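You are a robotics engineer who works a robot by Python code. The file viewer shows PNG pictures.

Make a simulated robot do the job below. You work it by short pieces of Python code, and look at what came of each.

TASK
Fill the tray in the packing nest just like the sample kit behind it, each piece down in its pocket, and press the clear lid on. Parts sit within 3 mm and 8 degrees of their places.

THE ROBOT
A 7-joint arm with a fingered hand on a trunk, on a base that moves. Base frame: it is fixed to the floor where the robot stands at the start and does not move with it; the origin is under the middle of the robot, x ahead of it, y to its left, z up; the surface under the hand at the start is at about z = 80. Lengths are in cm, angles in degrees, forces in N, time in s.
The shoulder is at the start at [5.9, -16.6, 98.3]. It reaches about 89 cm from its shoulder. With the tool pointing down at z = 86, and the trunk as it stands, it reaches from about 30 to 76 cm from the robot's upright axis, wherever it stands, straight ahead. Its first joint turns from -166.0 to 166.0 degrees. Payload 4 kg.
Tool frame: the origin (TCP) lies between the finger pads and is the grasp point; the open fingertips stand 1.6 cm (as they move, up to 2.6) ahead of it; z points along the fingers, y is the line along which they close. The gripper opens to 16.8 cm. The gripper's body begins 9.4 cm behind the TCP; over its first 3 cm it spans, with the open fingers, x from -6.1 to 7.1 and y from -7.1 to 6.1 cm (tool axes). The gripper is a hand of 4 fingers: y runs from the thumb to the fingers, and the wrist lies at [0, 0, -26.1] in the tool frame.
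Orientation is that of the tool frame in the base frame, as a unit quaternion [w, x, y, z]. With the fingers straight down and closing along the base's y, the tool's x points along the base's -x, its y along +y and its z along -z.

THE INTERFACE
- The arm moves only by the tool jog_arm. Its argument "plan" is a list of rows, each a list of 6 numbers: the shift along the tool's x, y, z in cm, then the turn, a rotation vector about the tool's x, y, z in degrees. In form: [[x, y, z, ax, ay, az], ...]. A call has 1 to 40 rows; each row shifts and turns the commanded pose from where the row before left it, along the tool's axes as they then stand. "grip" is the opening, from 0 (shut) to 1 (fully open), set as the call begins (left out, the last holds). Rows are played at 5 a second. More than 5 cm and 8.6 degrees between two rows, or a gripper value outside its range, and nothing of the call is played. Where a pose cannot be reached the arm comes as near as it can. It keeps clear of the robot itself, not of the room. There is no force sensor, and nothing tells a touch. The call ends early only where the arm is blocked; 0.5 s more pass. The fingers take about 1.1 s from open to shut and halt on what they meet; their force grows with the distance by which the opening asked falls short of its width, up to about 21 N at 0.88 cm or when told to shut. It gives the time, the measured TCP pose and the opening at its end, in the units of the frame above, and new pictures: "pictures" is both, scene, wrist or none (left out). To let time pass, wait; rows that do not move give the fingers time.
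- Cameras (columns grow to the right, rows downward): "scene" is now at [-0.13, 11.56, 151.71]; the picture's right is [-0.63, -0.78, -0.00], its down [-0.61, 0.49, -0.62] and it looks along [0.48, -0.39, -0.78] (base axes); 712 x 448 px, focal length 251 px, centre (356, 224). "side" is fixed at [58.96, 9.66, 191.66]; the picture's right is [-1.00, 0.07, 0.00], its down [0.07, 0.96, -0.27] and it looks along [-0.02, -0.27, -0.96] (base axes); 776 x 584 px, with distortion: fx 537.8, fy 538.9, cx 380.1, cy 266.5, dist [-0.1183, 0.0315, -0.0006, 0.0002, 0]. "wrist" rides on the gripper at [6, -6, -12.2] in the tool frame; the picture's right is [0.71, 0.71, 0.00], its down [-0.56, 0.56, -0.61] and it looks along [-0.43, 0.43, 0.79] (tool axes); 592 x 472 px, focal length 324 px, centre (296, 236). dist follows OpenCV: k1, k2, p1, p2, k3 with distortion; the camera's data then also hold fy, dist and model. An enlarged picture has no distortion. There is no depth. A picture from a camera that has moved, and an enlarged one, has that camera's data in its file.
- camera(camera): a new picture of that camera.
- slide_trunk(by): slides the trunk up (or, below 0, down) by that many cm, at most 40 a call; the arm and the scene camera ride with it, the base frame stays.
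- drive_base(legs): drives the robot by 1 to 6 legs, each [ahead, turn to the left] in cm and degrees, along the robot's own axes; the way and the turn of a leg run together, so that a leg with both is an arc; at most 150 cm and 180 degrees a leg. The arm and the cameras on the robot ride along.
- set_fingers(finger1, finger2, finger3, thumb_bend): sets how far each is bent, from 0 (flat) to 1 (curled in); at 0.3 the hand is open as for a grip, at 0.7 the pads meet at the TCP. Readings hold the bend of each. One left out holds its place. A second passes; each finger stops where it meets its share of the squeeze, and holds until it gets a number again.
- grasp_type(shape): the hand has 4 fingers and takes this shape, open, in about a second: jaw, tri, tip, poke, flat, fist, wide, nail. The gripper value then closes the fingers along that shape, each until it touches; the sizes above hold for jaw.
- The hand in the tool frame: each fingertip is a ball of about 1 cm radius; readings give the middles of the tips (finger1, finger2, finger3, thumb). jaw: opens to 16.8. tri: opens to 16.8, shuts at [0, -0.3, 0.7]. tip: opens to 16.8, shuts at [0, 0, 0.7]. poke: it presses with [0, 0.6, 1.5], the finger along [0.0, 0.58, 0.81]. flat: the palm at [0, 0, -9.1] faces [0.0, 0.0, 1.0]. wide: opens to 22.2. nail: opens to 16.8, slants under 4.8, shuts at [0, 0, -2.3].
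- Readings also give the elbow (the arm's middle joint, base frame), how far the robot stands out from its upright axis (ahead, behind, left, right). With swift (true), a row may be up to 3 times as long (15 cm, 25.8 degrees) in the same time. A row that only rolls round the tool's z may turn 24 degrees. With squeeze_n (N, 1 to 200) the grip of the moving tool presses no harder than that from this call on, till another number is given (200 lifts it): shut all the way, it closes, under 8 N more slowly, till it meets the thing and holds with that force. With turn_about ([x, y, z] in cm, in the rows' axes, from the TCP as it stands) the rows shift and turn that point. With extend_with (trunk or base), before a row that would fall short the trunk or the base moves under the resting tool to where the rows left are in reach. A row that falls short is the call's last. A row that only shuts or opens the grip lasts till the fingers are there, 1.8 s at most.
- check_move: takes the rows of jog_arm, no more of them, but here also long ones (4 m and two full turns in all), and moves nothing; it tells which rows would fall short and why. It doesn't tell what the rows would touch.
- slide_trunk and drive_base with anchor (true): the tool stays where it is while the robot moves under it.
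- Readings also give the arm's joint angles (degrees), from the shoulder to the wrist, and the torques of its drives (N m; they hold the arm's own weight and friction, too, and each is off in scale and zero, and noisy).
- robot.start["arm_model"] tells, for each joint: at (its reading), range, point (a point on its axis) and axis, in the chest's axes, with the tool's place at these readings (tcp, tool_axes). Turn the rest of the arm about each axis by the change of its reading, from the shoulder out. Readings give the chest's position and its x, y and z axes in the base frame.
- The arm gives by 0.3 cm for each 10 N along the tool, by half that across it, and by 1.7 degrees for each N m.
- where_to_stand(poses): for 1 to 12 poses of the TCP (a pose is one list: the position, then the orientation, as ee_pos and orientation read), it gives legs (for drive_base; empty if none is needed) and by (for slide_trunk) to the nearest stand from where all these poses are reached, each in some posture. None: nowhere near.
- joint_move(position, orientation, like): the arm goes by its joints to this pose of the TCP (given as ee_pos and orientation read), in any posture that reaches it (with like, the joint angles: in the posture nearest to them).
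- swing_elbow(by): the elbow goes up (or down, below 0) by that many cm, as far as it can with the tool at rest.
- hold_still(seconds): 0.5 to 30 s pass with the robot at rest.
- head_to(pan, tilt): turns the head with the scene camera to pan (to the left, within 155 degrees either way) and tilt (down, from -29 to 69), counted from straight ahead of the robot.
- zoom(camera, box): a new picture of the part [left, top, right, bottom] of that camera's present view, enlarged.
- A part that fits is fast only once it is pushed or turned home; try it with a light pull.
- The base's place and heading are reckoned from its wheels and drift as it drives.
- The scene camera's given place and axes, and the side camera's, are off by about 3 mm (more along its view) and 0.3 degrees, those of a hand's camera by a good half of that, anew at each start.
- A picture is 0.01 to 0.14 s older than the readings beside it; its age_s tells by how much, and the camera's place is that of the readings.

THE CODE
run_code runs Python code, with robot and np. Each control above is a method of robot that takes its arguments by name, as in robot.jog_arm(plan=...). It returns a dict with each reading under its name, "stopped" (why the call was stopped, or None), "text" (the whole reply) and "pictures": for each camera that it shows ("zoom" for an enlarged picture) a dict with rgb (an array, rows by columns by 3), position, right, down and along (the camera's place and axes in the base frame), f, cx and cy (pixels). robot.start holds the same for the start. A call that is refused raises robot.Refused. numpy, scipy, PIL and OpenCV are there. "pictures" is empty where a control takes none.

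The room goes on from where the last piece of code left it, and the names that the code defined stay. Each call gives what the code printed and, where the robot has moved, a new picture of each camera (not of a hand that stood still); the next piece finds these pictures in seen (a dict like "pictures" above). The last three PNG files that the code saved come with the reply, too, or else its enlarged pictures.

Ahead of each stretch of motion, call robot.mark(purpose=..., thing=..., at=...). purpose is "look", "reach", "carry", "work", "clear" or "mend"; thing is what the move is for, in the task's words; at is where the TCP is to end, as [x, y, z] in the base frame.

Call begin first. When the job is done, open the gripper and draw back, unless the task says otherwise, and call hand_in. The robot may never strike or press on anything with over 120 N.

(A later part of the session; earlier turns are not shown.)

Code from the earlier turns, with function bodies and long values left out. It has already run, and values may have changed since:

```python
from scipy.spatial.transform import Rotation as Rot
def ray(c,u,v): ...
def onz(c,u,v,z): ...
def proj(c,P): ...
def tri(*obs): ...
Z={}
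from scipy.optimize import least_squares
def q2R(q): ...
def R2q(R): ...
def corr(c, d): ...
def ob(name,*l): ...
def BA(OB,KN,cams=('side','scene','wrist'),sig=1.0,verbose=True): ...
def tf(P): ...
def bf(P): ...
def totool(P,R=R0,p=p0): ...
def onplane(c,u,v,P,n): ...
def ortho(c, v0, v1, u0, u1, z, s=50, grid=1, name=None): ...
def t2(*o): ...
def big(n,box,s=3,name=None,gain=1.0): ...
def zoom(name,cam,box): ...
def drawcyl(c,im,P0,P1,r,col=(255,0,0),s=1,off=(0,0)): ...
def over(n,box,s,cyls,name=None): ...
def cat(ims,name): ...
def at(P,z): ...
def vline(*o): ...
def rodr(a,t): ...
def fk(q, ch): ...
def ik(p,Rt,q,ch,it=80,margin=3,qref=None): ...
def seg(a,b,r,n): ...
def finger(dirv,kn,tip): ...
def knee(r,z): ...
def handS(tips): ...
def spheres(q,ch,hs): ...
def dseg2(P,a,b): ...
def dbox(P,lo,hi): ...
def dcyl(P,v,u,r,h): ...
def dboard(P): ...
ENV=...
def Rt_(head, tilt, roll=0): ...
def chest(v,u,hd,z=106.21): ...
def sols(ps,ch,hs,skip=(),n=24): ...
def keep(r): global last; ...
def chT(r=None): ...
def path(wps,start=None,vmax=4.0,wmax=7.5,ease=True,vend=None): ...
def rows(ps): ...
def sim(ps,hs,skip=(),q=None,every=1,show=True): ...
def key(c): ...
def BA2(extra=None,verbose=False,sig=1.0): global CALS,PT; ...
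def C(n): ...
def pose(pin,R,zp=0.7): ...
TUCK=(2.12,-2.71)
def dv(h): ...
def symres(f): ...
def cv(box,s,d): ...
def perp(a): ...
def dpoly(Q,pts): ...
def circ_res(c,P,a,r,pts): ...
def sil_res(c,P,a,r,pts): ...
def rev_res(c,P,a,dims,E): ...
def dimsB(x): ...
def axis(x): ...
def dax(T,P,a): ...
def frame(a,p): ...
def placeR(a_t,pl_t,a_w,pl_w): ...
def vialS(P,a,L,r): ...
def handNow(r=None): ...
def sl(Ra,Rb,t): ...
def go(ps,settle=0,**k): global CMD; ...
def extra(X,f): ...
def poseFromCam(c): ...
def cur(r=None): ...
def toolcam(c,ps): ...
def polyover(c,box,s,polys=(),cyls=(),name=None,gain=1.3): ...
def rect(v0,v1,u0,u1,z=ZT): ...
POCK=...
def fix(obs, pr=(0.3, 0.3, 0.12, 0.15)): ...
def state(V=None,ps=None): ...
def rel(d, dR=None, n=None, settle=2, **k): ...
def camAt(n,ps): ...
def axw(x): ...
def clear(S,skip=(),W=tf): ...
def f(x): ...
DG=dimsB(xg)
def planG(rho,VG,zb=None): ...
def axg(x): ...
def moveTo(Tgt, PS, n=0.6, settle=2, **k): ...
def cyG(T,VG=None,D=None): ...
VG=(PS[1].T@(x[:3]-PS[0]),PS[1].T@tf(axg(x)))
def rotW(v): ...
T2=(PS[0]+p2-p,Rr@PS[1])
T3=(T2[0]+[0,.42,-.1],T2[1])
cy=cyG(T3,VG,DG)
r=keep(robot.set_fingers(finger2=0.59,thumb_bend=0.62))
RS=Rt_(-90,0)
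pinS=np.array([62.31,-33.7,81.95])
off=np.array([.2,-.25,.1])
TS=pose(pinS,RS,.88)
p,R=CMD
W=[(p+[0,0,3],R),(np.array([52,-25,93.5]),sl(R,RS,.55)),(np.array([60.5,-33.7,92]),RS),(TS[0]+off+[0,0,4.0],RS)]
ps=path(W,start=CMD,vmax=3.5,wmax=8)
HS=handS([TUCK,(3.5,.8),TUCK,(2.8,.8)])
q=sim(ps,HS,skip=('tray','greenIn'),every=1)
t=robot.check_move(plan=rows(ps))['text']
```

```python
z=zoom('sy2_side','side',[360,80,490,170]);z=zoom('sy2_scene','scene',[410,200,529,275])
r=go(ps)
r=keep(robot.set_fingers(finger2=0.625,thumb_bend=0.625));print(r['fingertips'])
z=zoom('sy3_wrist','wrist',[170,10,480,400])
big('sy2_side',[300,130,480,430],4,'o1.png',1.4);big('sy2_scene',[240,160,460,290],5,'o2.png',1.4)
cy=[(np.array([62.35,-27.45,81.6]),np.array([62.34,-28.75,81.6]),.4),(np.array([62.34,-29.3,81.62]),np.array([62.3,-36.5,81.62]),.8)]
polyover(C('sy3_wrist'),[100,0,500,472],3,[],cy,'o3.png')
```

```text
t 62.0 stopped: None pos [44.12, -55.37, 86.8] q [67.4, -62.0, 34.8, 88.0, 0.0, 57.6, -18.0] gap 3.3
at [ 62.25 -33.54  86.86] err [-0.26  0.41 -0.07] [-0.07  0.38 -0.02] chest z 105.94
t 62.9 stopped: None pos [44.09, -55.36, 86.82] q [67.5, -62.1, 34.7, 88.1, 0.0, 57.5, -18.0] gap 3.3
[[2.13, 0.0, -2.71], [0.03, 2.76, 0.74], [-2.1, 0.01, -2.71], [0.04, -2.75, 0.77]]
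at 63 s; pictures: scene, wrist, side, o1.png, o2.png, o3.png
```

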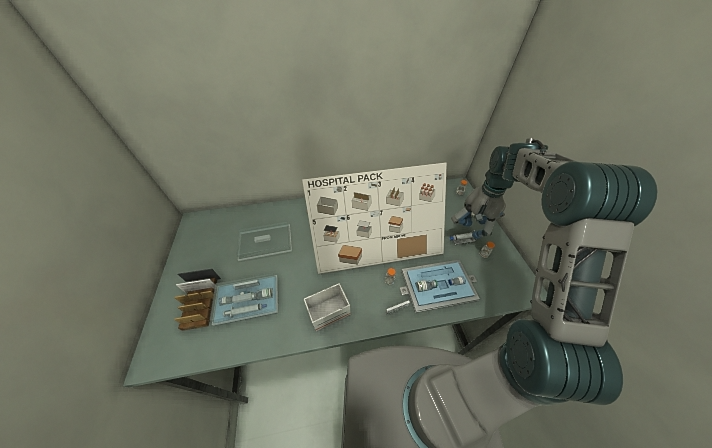

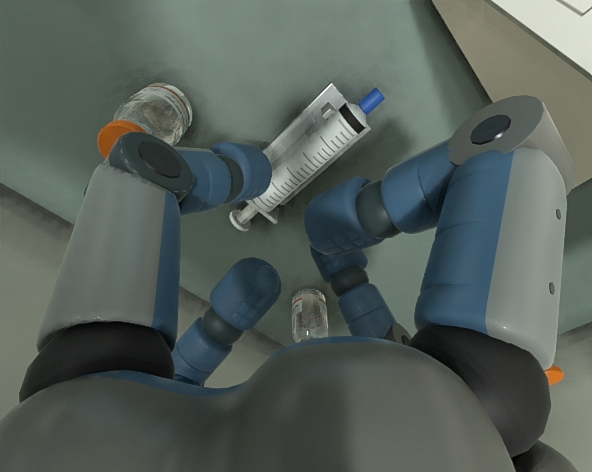

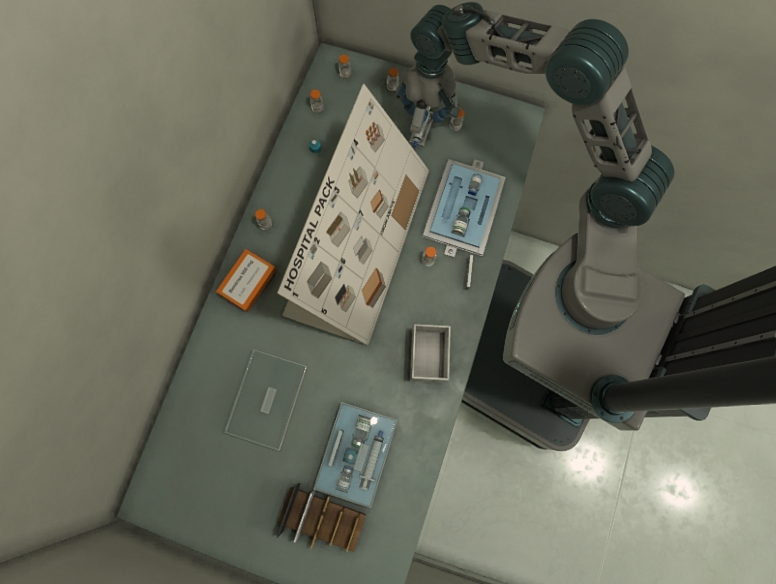

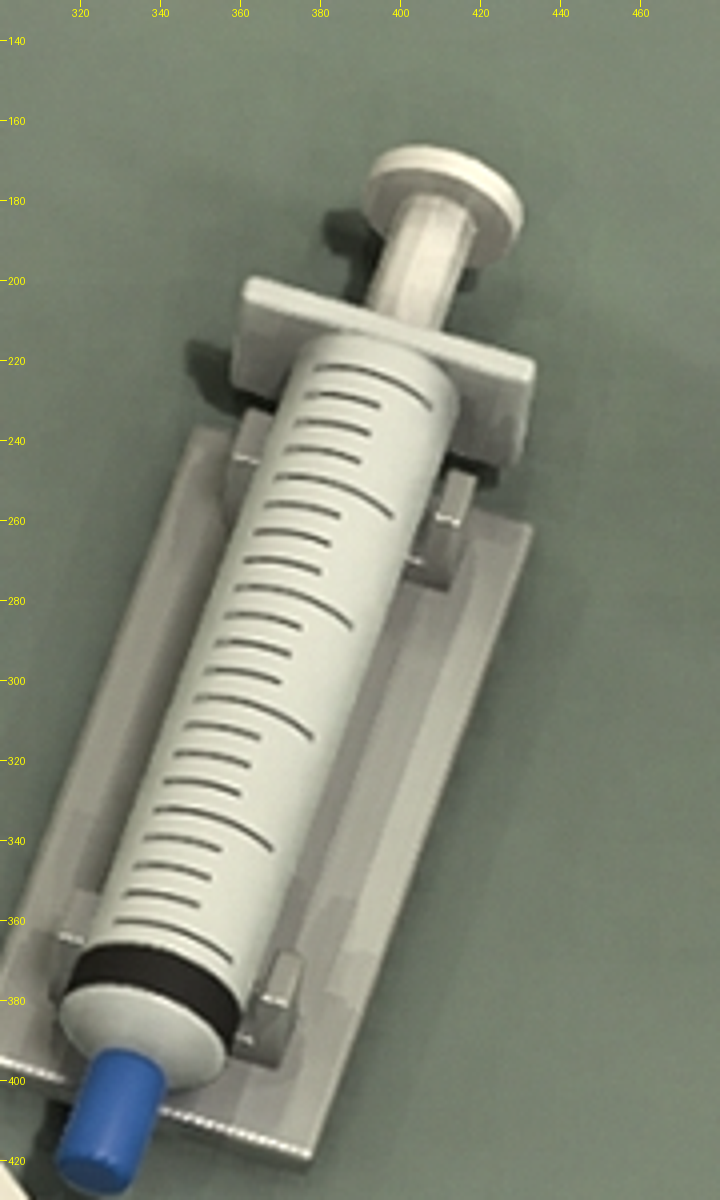

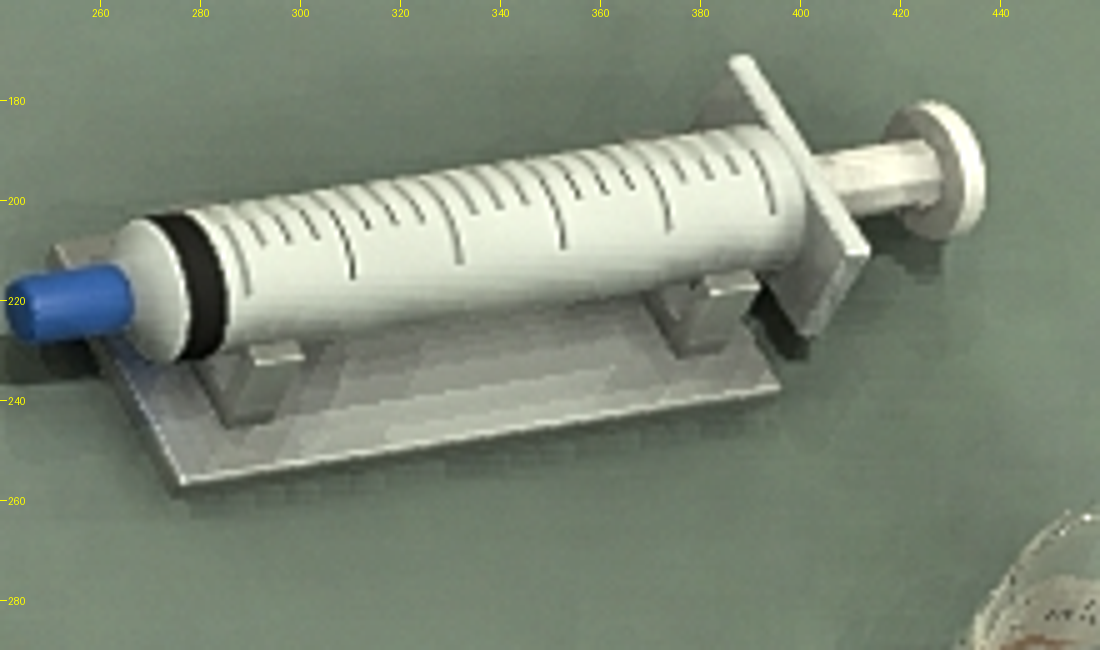

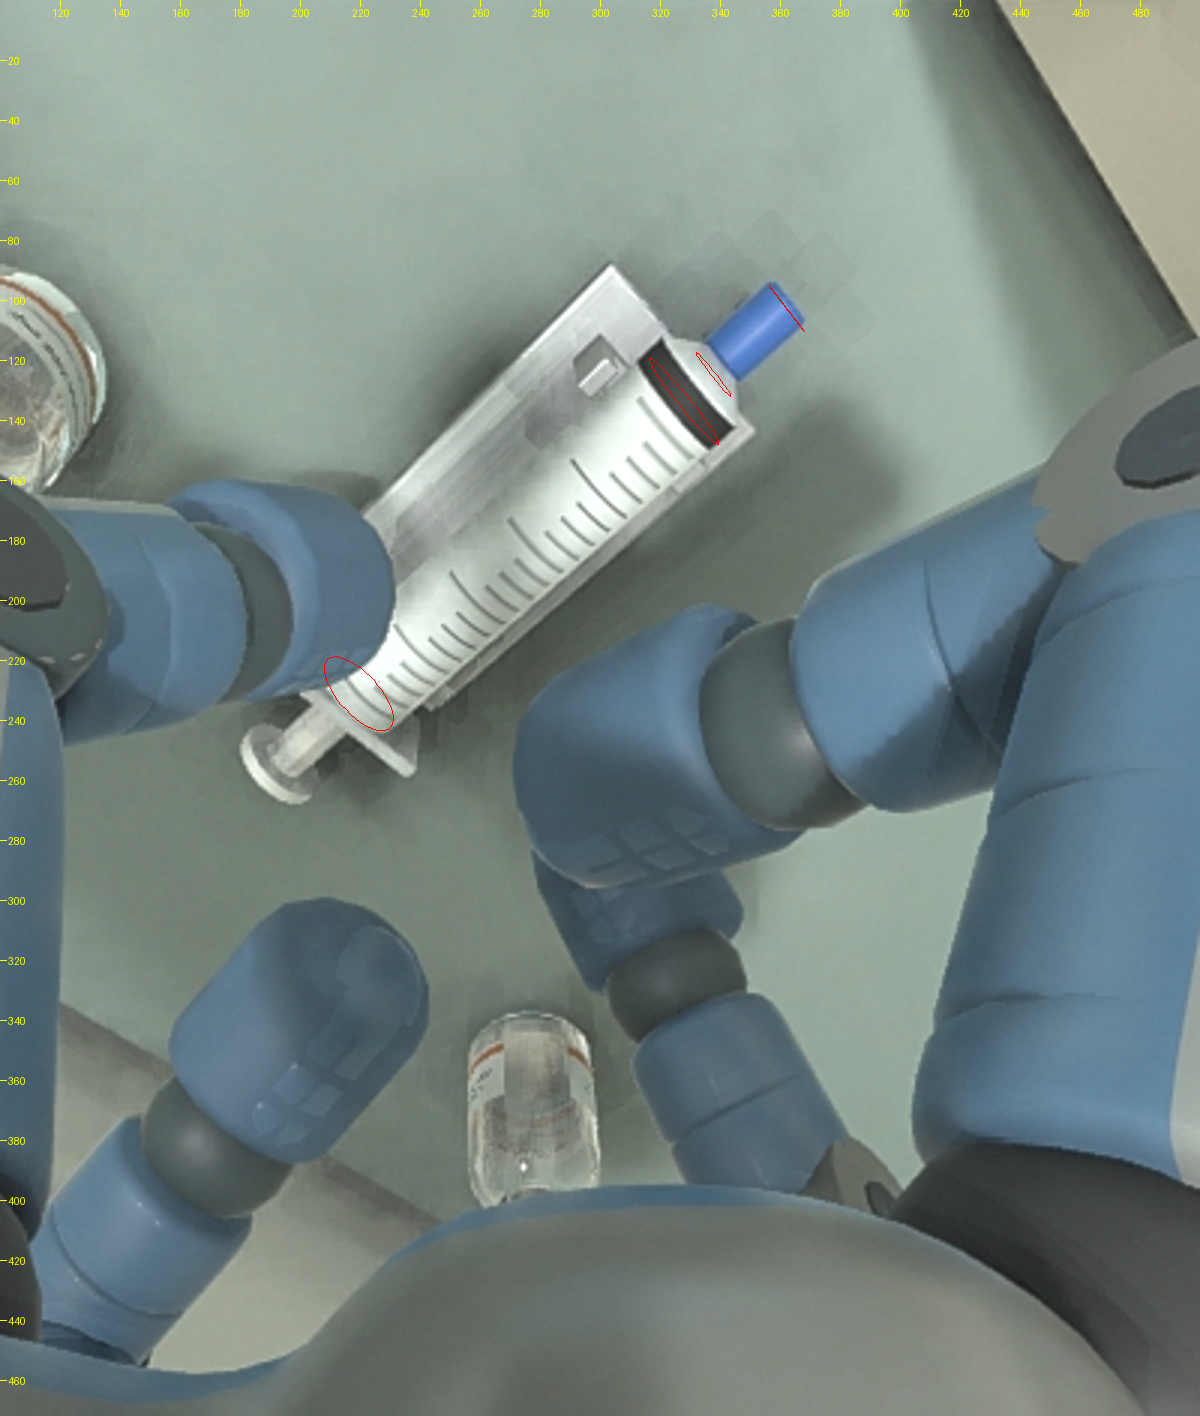

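```python
Es=cv([300,130],4,dict(tip=[(57,1160),(70,1185),(100,1196),(128,1185)],r1=[(65,990),(100,985),(160,998),(205,1025),(228,1055)],r2=[(80,955),(130,943),(190,962),(235,1005)],sil=[(290,370),(190,665),(105,915),(445,460),(355,715),(262,965)],disc=[(375,160),(420,145),(480,158),(520,200)]))
Fs=cv([300,130],4,{(1,1,1):(252,276),(0,1,1):(245,293),(1,-1,1):(535,362),(0,-1,1):(529,380)})
Ec=cv([240,160],5,dict(tip=[(6,305),(15,280),(25,338)],r1=[(145,217),(175,255),(188,310),(180,358)],r2=[(185,215),(215,255),(228,305),(215,352)],sil=[(300,193),(700,130),(350,332),(650,288)],disc=[(935,100),(972,130),(986,180),(970,228)]))
Fc=cv([240,160],5,{(0,1,1):(729,60),(1,1,1):(746,55),(0,-1,1):(848,257),(1,-1,1):(869,252),(0,-1,-1):(803,338)})
Ew=cv([100,0],3,dict(tip=[(773,282),(790,297),(804,320)],r1=[(663,340),(680,375),(705,405),(735,427)],r2=[(638,362),(655,395),(682,427),(712,450)],sil=[(600,395),(500,480),(410,565),(690,470),(560,585),(420,708)],disc=[(241,750),(255,785),(290,803)]))
Fw=cv([100,0],3,{(1,1,1):(408,777),(0,1,1):(416,769)})
def dimsS(d): return dict(tip=(0,d[0]),r1=(d[1],d[3]),r2=(d[2],d[3]),sil=(0,d[3]),disc=(d[4],d[5]),fl=d[6:10])
def syrFrame(x):
    # x: tip end (table frame), pitch (plunger end up), yaw, roll ; columns: s (tip->plunger), w (+V), up
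    M=np.c_[[0,-1,0],[1,0,0],[0,0,1]]
    return np.array(x[:3]),Rot.from_euler('z',x[4],degrees=True).as_matrix()@Rot.from_euler('x',-x[3],degrees=True).as_matrix()@Rot.from_euler('y',x[5],degrees=True).as_matrix()@M
def flpt(Fr,D,k): f_=D['fl'];return Fr[0]+Fr[1]@[f_[k[0]],k[1]*f_[2],k[2]*f_[3]]
def syr_res(c,Fr,D,E,F,sh=np.zeros(3)):
    Fr=(Fr[0]+sh,Fr[1])
    return np.r_[rev_res(c,bf(Fr[0]),bf(Fr[1][:,0]),D,E),np.ravel([proj(c,bf(flpt(Fr,D,k)))[0]-v for k,v in F.items()])]
c1,c2,c3=C('sy2_side'),C('sy2_scene'),C('sy3_wrist')
def f(x):
    D=dimsS(x[6:16]);Fr=syrFrame(x[:6]);return np.r_[syr_res(c1,Fr,D,Es,Fs),syr_res(c2,Fr,D,Ec,Fc,x[19:22]),syr_res(c3,Fr,D,Ew,Fw,x[16:19]),x[16:19]/.1,x[19:22]/.05]
s=least_squares(f,np.r_[62.35,-27.45,81.6,0,0,0,.4,1.65,2.1,.82,11.4,.8,9.2,9.5,1.5,.85,np.zeros(6)],loss='soft_l1');xs=s.x;print(xs[:6],xs[6:16],xs[16:],s.fun.std());DS=dimsS(xs[6:16])
PS3=poseFromCam(Z['sy3_wrist']);print(PS3[0],CMD[0])
z=zoom('nest3_side','side',[405,150,535,265]);z=zoom('nest3_scene','scene',[378,245,498,320])
cy=[(np.array([46.97,-10.2,82.2]),np.array([46.97,-11.3,82.2]),1.45),(np.array([46.97,-15.6,82.2]),np.array([46.97,-16.02,82.2]),1.13),(np.array([46.67,-24.8,82.07]),np.array([46.67,-23.93,82.07]),1.12),(np.array([46.67,-20.6,82.07]),np.array([46.67,-20.27,82.07]),.88)]
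polyover(C('nest3_side'),[220,90,500,470],3,POCK,cy,'o1.png');polyover(C('nest3_scene'),[200,150,550,310],4,POCK,cy,'o2.png')
```

```text
[ 62.29 -27.4   81.61   0.37  -0.11   0.1 ] [ 0.36  1.63  2.08  0.86 11.42  0.79  9.2   9.42  1.47  0.77] [ 0.    0.02 -0.03  0.01 -0.03  0.02] 0.6888133421035191
[ 62.21 -33.55  86.88] [ 62.51 -33.95  86.93]
at 63 s; pictures: o1.png, o2.png
```

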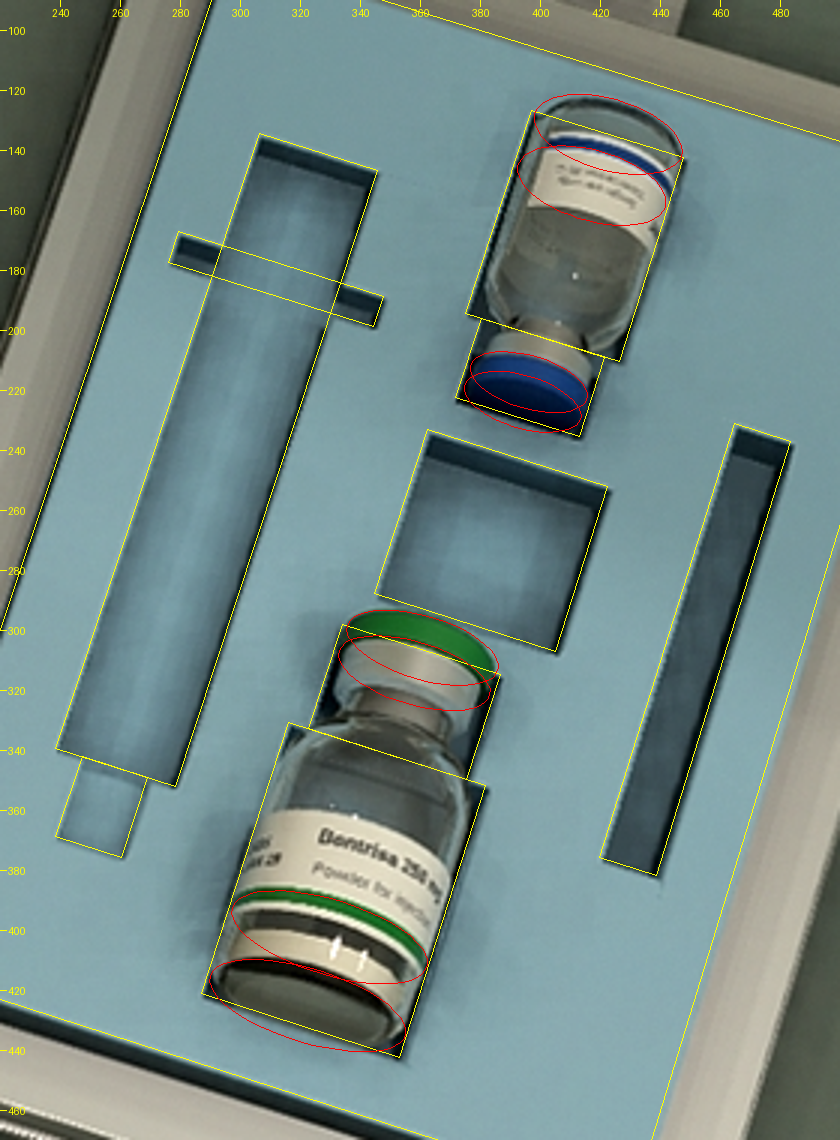

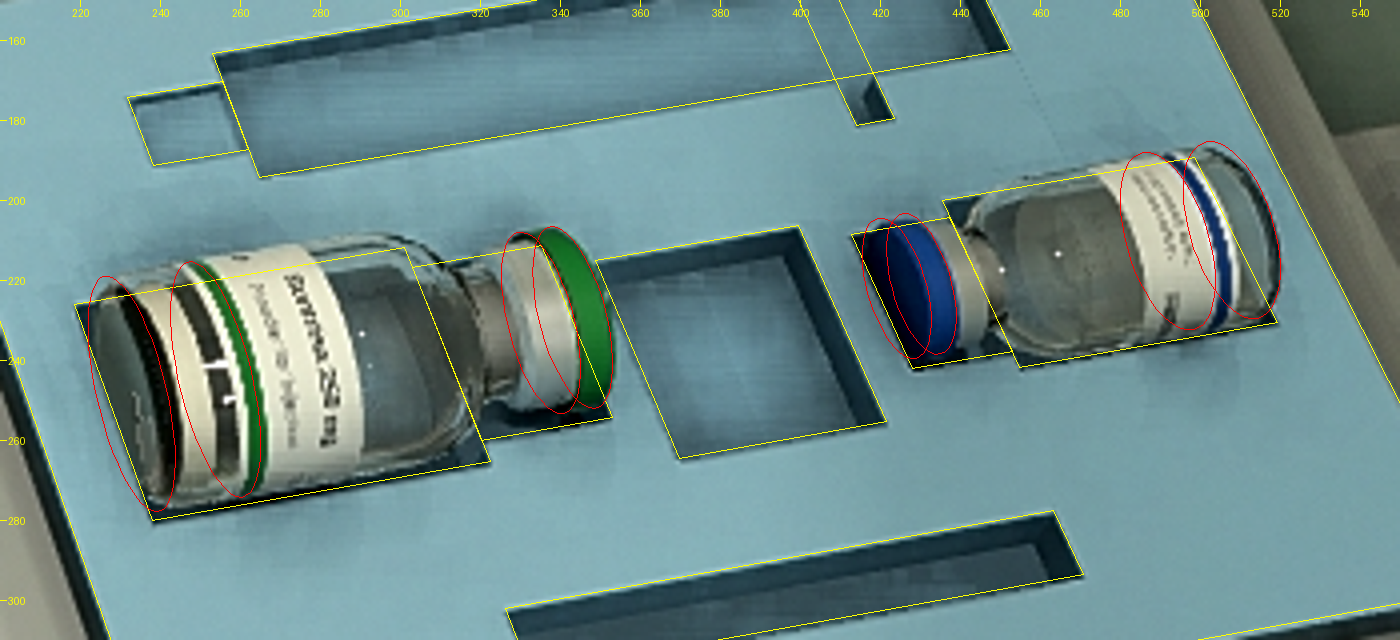

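```python
TS=(np.array([62.28,-33.75,82.82]),RS)
r=moveTo(TS,PS3,n=1.6,settle=1)
z=zoom('sy4_wrist','wrist',[190,80,440,280])
PS4=poseFromCam(Z['sy4_wrist']);Fr=syrFrame(xs[:6])
def cyS(Fr): 
    P,M=Fr;a=M[:,0];return [(P,P+a*1.25,.38),(P+a*1.63,P+a*2.08,.86),(P+a*11.2,P+a*11.42,.8)]
def flS(Fr): return [np.array([flpt(Fr,DS,(k,a,b)) for a,b in((1,1),(1,-1),(-1,-1),(-1,1),(1,1))]) for k in(0,1)]
polyover(C('sy4_wrist'),[0,0,592,472],2,flS(Fr),cyS(Fr),'o1.png');print(PS4[0])
```

```text
t 64.4 stopped: None pos [44.16, -55.53, 82.73] q [70.8, -65.7, 41.2, 86.8, -0.1, 51.9, -17.5] gap 3.3
at [ 62.17 -33.7   82.82] err [-0.41  0.45 -0.06] [-0.31  0.25 -0.05] chest z 106.22
[ 62.17 -33.7   82.82]
at 64 s; pictures: scene, wrist, side, o1.png
```

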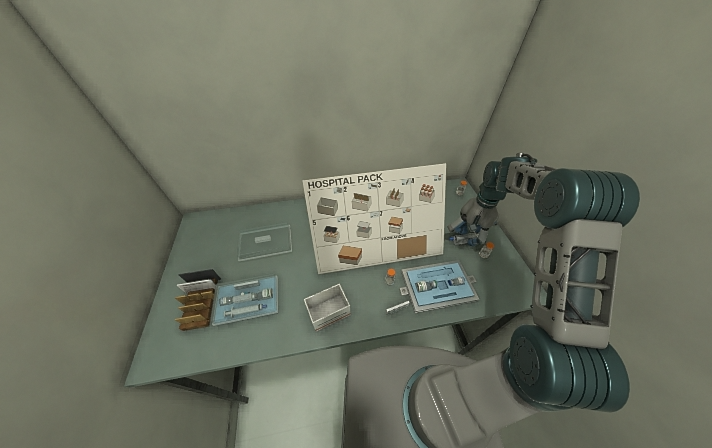

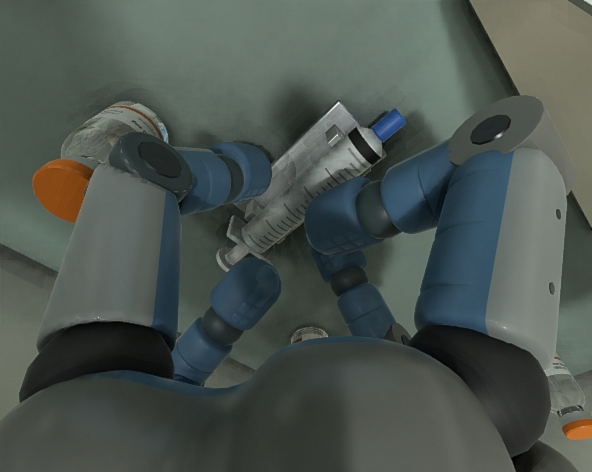

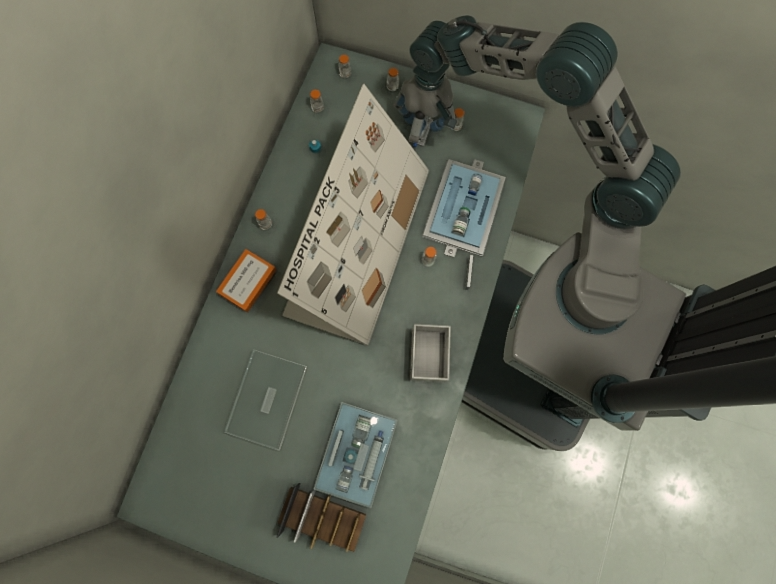

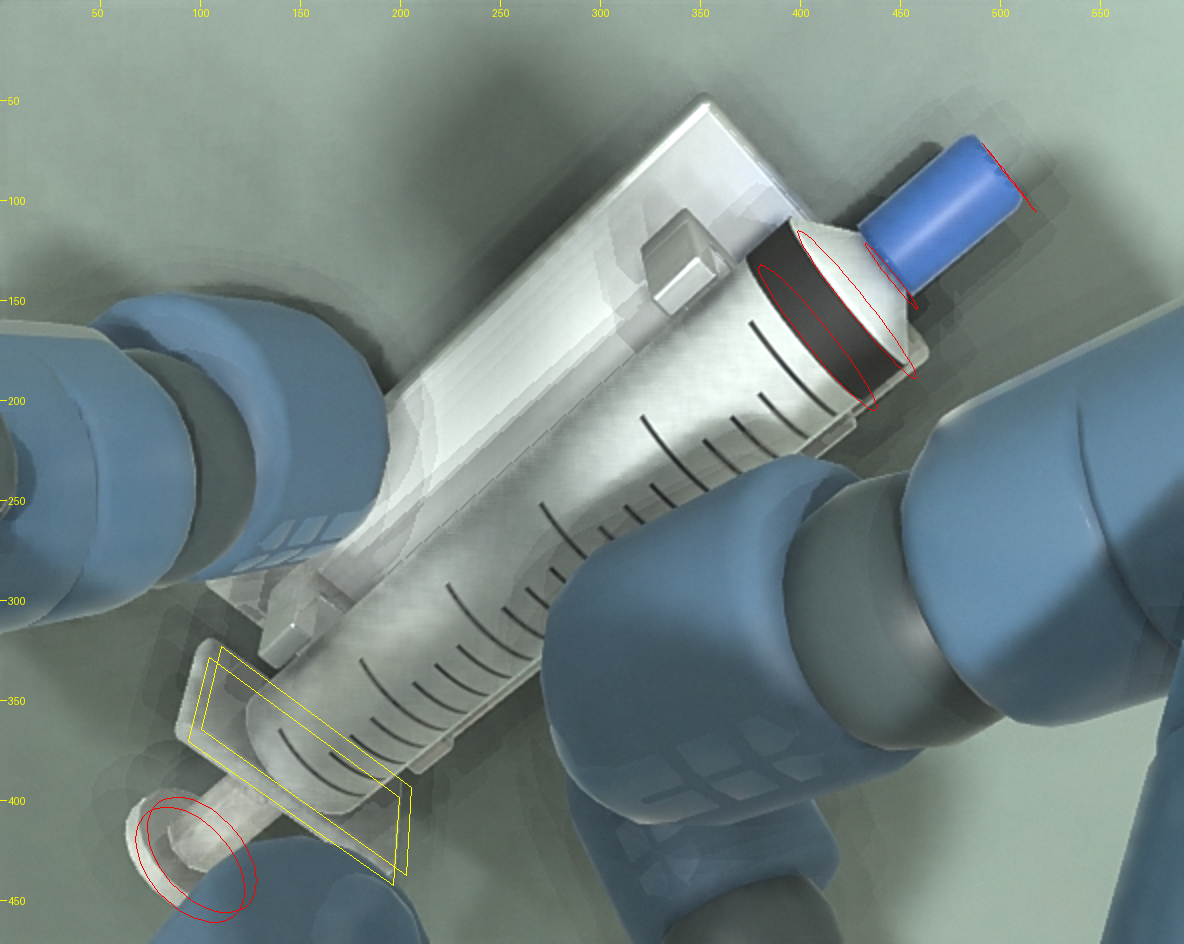

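```python
r=keep(robot.jog_arm(plan=[[0]*6],squeeze_n=24))
r=keep(robot.set_fingers(finger2=0.695,thumb_bend=0.695));print(r['fingertips'],r['bend'])
z=zoom('sy5_wrist','wrist',[190,80,440,280])
big('sy5_wrist',[0,0,592,472],2,'o1.png')
z=zoom('sy5_scene','scene',[410,200,529,275]);big('sy5_scene',[200,100,480,310],4,'o2.png',1.4)
```

```text
t 64.7 stopped: None pos [44.2, -55.54, 82.75] q [70.7, -65.7, 41.2, 86.8, -0.1, 51.9, -17.5] gap 3.3
t 66.0 stopped: None pos [43.82, -55.4, 82.97] q [70.8, -65.8, 41.0, 87.0, 0.0, 52.2, -17.5] gap 2.66
[[2.13, 0.0, -2.71], [0.07, 1.93, 1.06], [-2.1, 0.01, -2.71], [-0.05, -1.16, 0.69]] [0.73, 0.65, 0.73, 0.7]
at 66 s; pictures: scene, wrist, side, o1.png, o2.png
```

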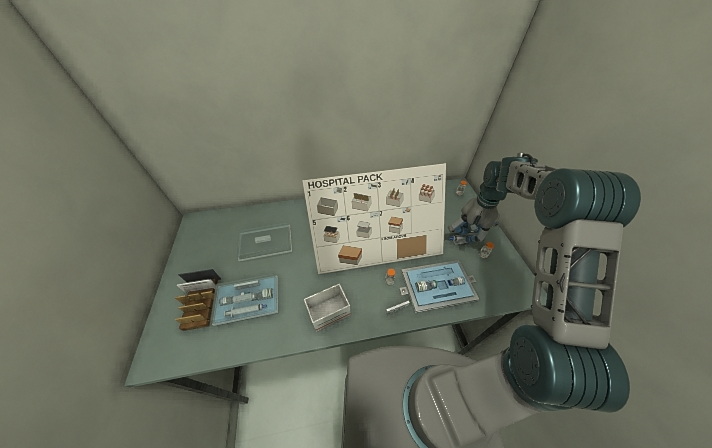

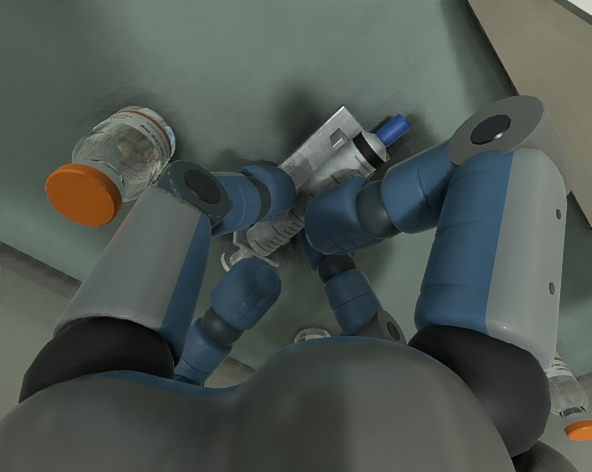

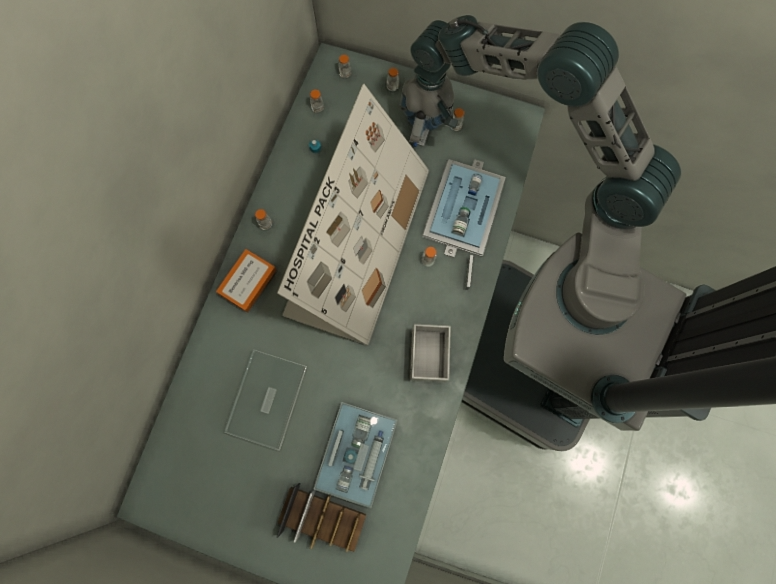

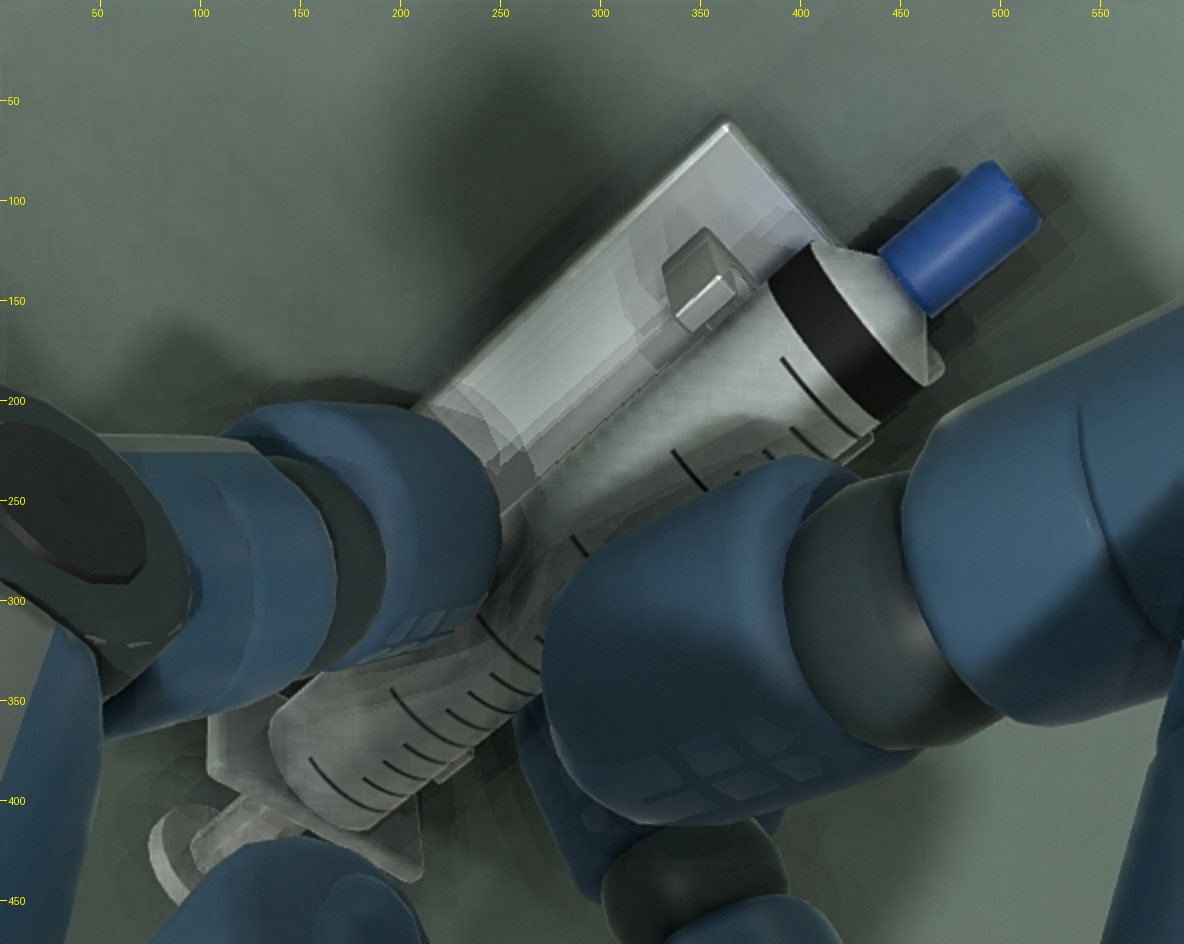

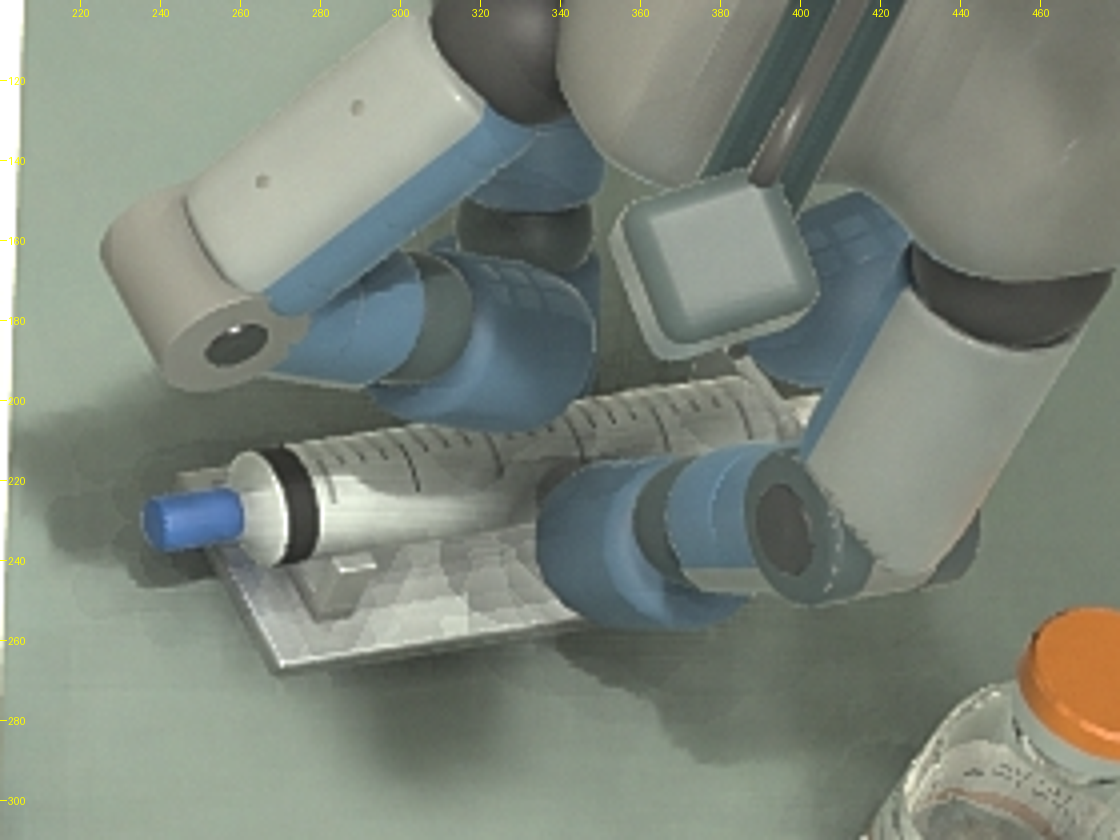

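```python
robot.mark(purpose='carry',thing='syringe',at=list(bf([50.3,-18.2,83.8]).round(1)))
p,R=CMD
r=go(path([(p+[-.3,0,.4],R),(p+[-.35,0,2.2],R),(p+[-1.5,0,6.5],R)],start=CMD,vmax=1.5));print(r['fingertips'])
z=zoom('sy6_wrist','wrist',[190,80,440,280])
big('sy6_wrist',[0,0,592,472],2,'o1.png',1.3)
z=zoom('sy6_scene','scene',[415,195,534,270]);big('sy6_scene',[200,100,520,310],4,'o2.png',1.4)
```

```text
t 67.9 stopped: None pos [42.93, -54.91, 89.21] q [71.2, -65.5, 31.9, 88.2, -0.1, 59.7, -18.1] gap 2.59
at [ 60.81 -33.73  89.18] err [-0.27  0.42 -0.19] [-0.23  0.3  -0.03] chest z 106.22
[[2.13, 0.0, -2.71], [-0.12, 1.69, 1.02], [-2.1, 0.01, -2.71], [-0.02, -1.33, 0.61]]
at 68 s; pictures: scene, wrist, side, o1.png, o2.png
```

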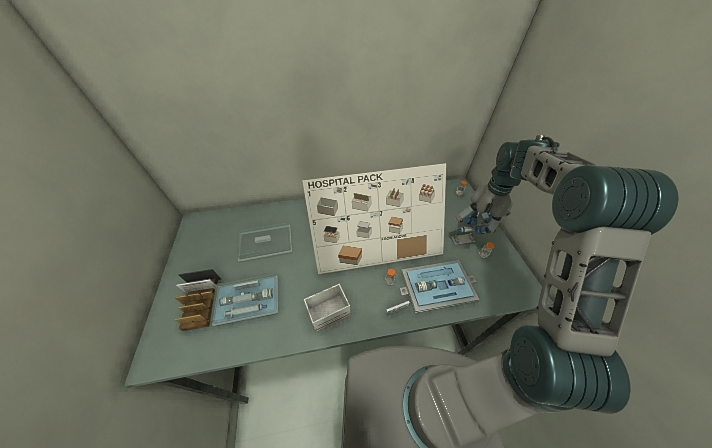

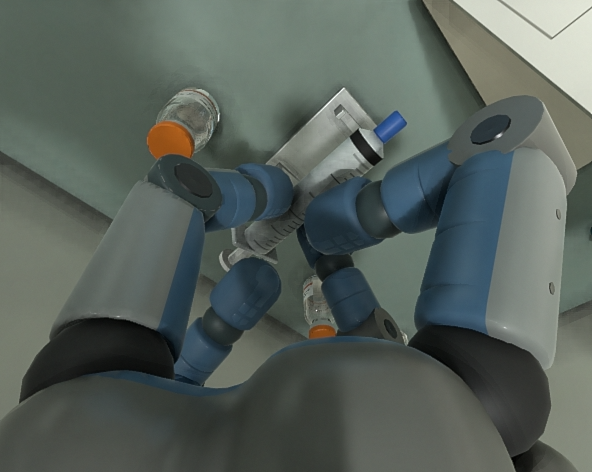

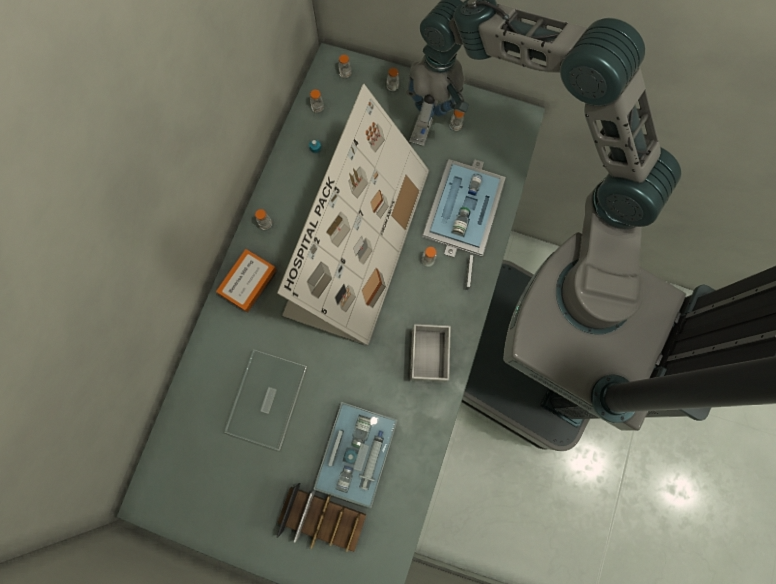

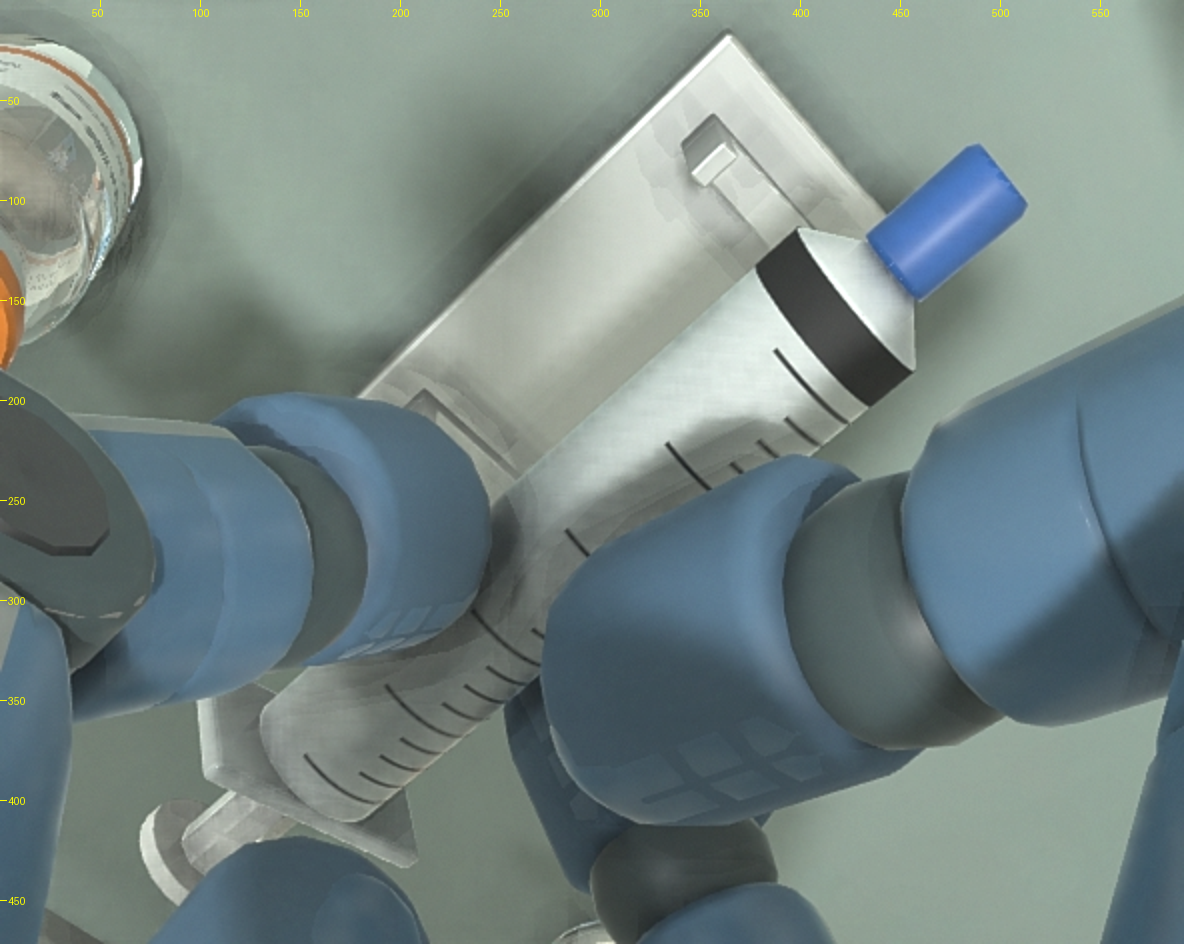

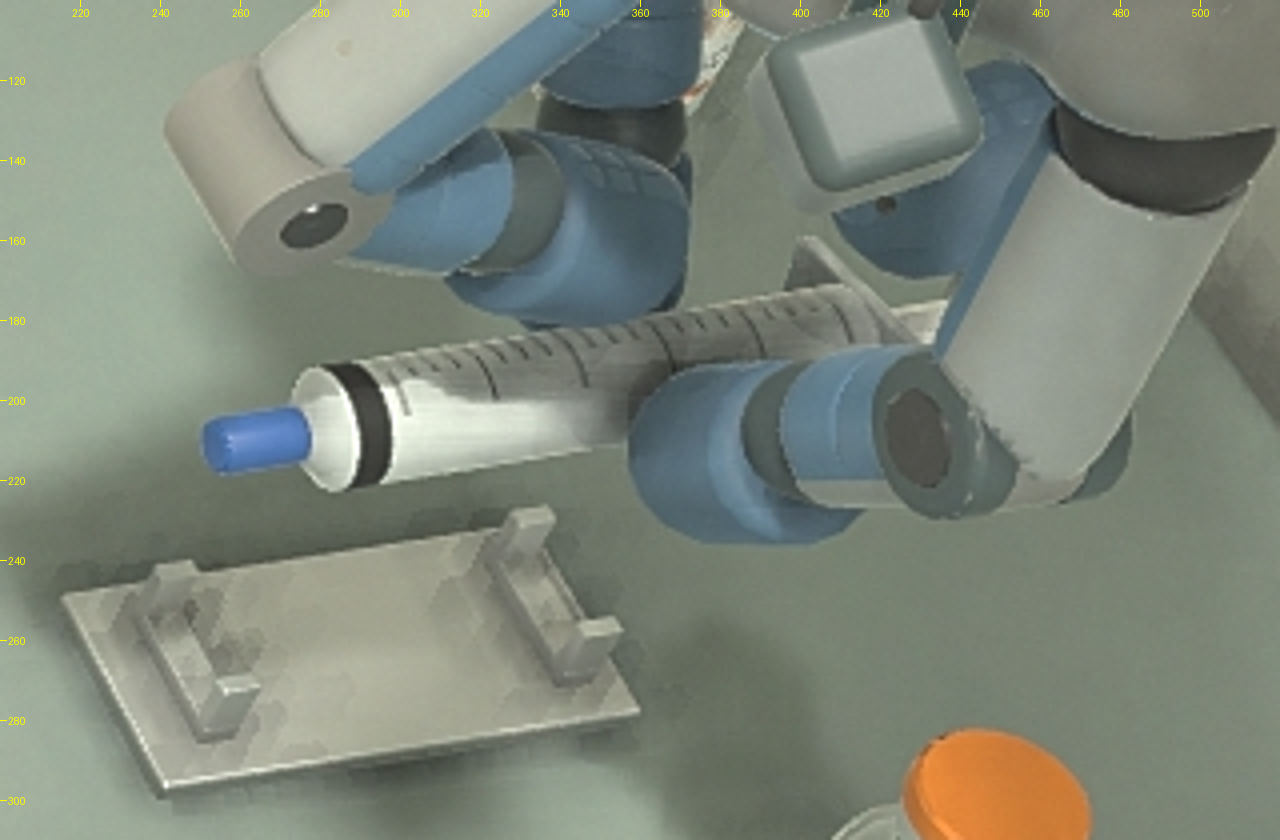

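```python
Ew=cv([0,0],2,dict(tip=[(978,143),(1003,170),(1028,204)],r1=[(798,229),(815,272),(860,325),(913,371)],r2=[(757,268),(775,310),(820,362),(866,405)],sil=[(700,322),(540,460),(300,675),(840,430),(480,718),(400,790)],disc=[(140,845),(152,885),(178,905)]))
Fw=cv([0,0],2,{(1,-1,1):(206,778),(0,-1,1):(217,767),(1,1,1):(408,868),(0,1,1):(418,860)})
Ec=cv([200,100],4,dict(tip=[(202,440),(210,420),(222,474)],r1=[(325,367),(352,400),(360,450),(352,487)],r2=[(355,363),(383,395),(392,445),(382,482)],sil=[(450,348),(780,295),(420,476),(600,448)]))
Fc=cv([200,100],4,{(0,1,1):(798,240),(1,1,1):(812,236)})
c2,c3=C('sy6_scene'),C('sy6_wrist');PS6=poseFromCam(Z['sy6_wrist'])
for w in(0,1.5):
    s=least_squares(lambda x:np.r_[syr_res(c3,syrFrame(x),DS,Ew,Fw),w*syr_res(c2,syrFrame(x),DS,Ec,Fc,x[6:9]),x[6:9]/.12],np.r_[61,-27.4,88,0,0,10,0,0,0],loss='soft_l1');print(s.x,s.fun.std())
Fr=syrFrame(s.x);SH=(PS6[1].T@(Fr[0]-PS6[0]),PS6[1].T@Fr[1]);tp=np.array(last['fingertips'])[[1,3]]
print(SH,(tp-SH[0])@SH[1])
HS=handNow();HS[-1]=[6,-6,-12.2,1.3]
def planS(pitch,roll,zfl):
    # flange centre over its slot at height zfl
    _,M=syrFrame([0,0,0,pitch,0,roll]);P=np.array([50.65,-21.12,zfl])-M[:,0]*9.31
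    R=M@SH[1].T;p=P-R@SH[0]
    print(pitch,roll,'tips',tp@R.T+p,'disc bottom',(P+M[:,0]*11.3)[2]-.8,'flange bottoms',[round(flpt((P,M),DS,(0,a,-1))[2]-.05,2) for a in(1,-1)],Rot.from_matrix(R@RS.T).as_rotvec(degrees=True));return p,R
for pr in [(-7,0,82.25),(-7,4,82.25),(-9,3,82.3)]: planS(*pr)
```

```text
[ 60.9  -27.45  87.93   0.49   0.32  15.36   0.     0.     0.  ] 0.9677644241417924
[ 60.9  -27.45  87.92   0.53   0.31  15.27   0.08  -0.07   0.09] 1.0441610356553137
(array([6.28, 0.1 , 1.25]), array([[-1.  ,  0.  ,  0.01],
       [ 0.01,  0.96,  0.26],
       [-0.01,  0.26, -0.96]])) [[ 6.41  1.46  0.59]
 [ 6.3  -1.56  0.19]]
-7 0 tips [[ 52.11 -18.31  83.18]
 [ 49.09 -18.15  82.8 ]] disc bottom 81.20748000662375 flange bottoms [np.float64(81.45), np.float64(81.45)] [  7.41 -15.26  -1.17]
-7 4 tips [[ 52.15 -18.3   83.08]
 [ 49.11 -18.16  82.91]] disc bottom 81.20748000662375 flange bottoms [np.float64(81.35), np.float64(81.55)] [  7.42 -11.26  -0.94]
-9 3 tips [[ 52.14 -18.33  83.26]
 [ 49.1  -18.18  83.04]] disc bottom 81.18869541456993 flange bottoms [np.float64(81.43), np.float64(81.58)] [  9.41 -12.25  -1.21]
at 68 s; pictures: none, as the robot has not moved
```

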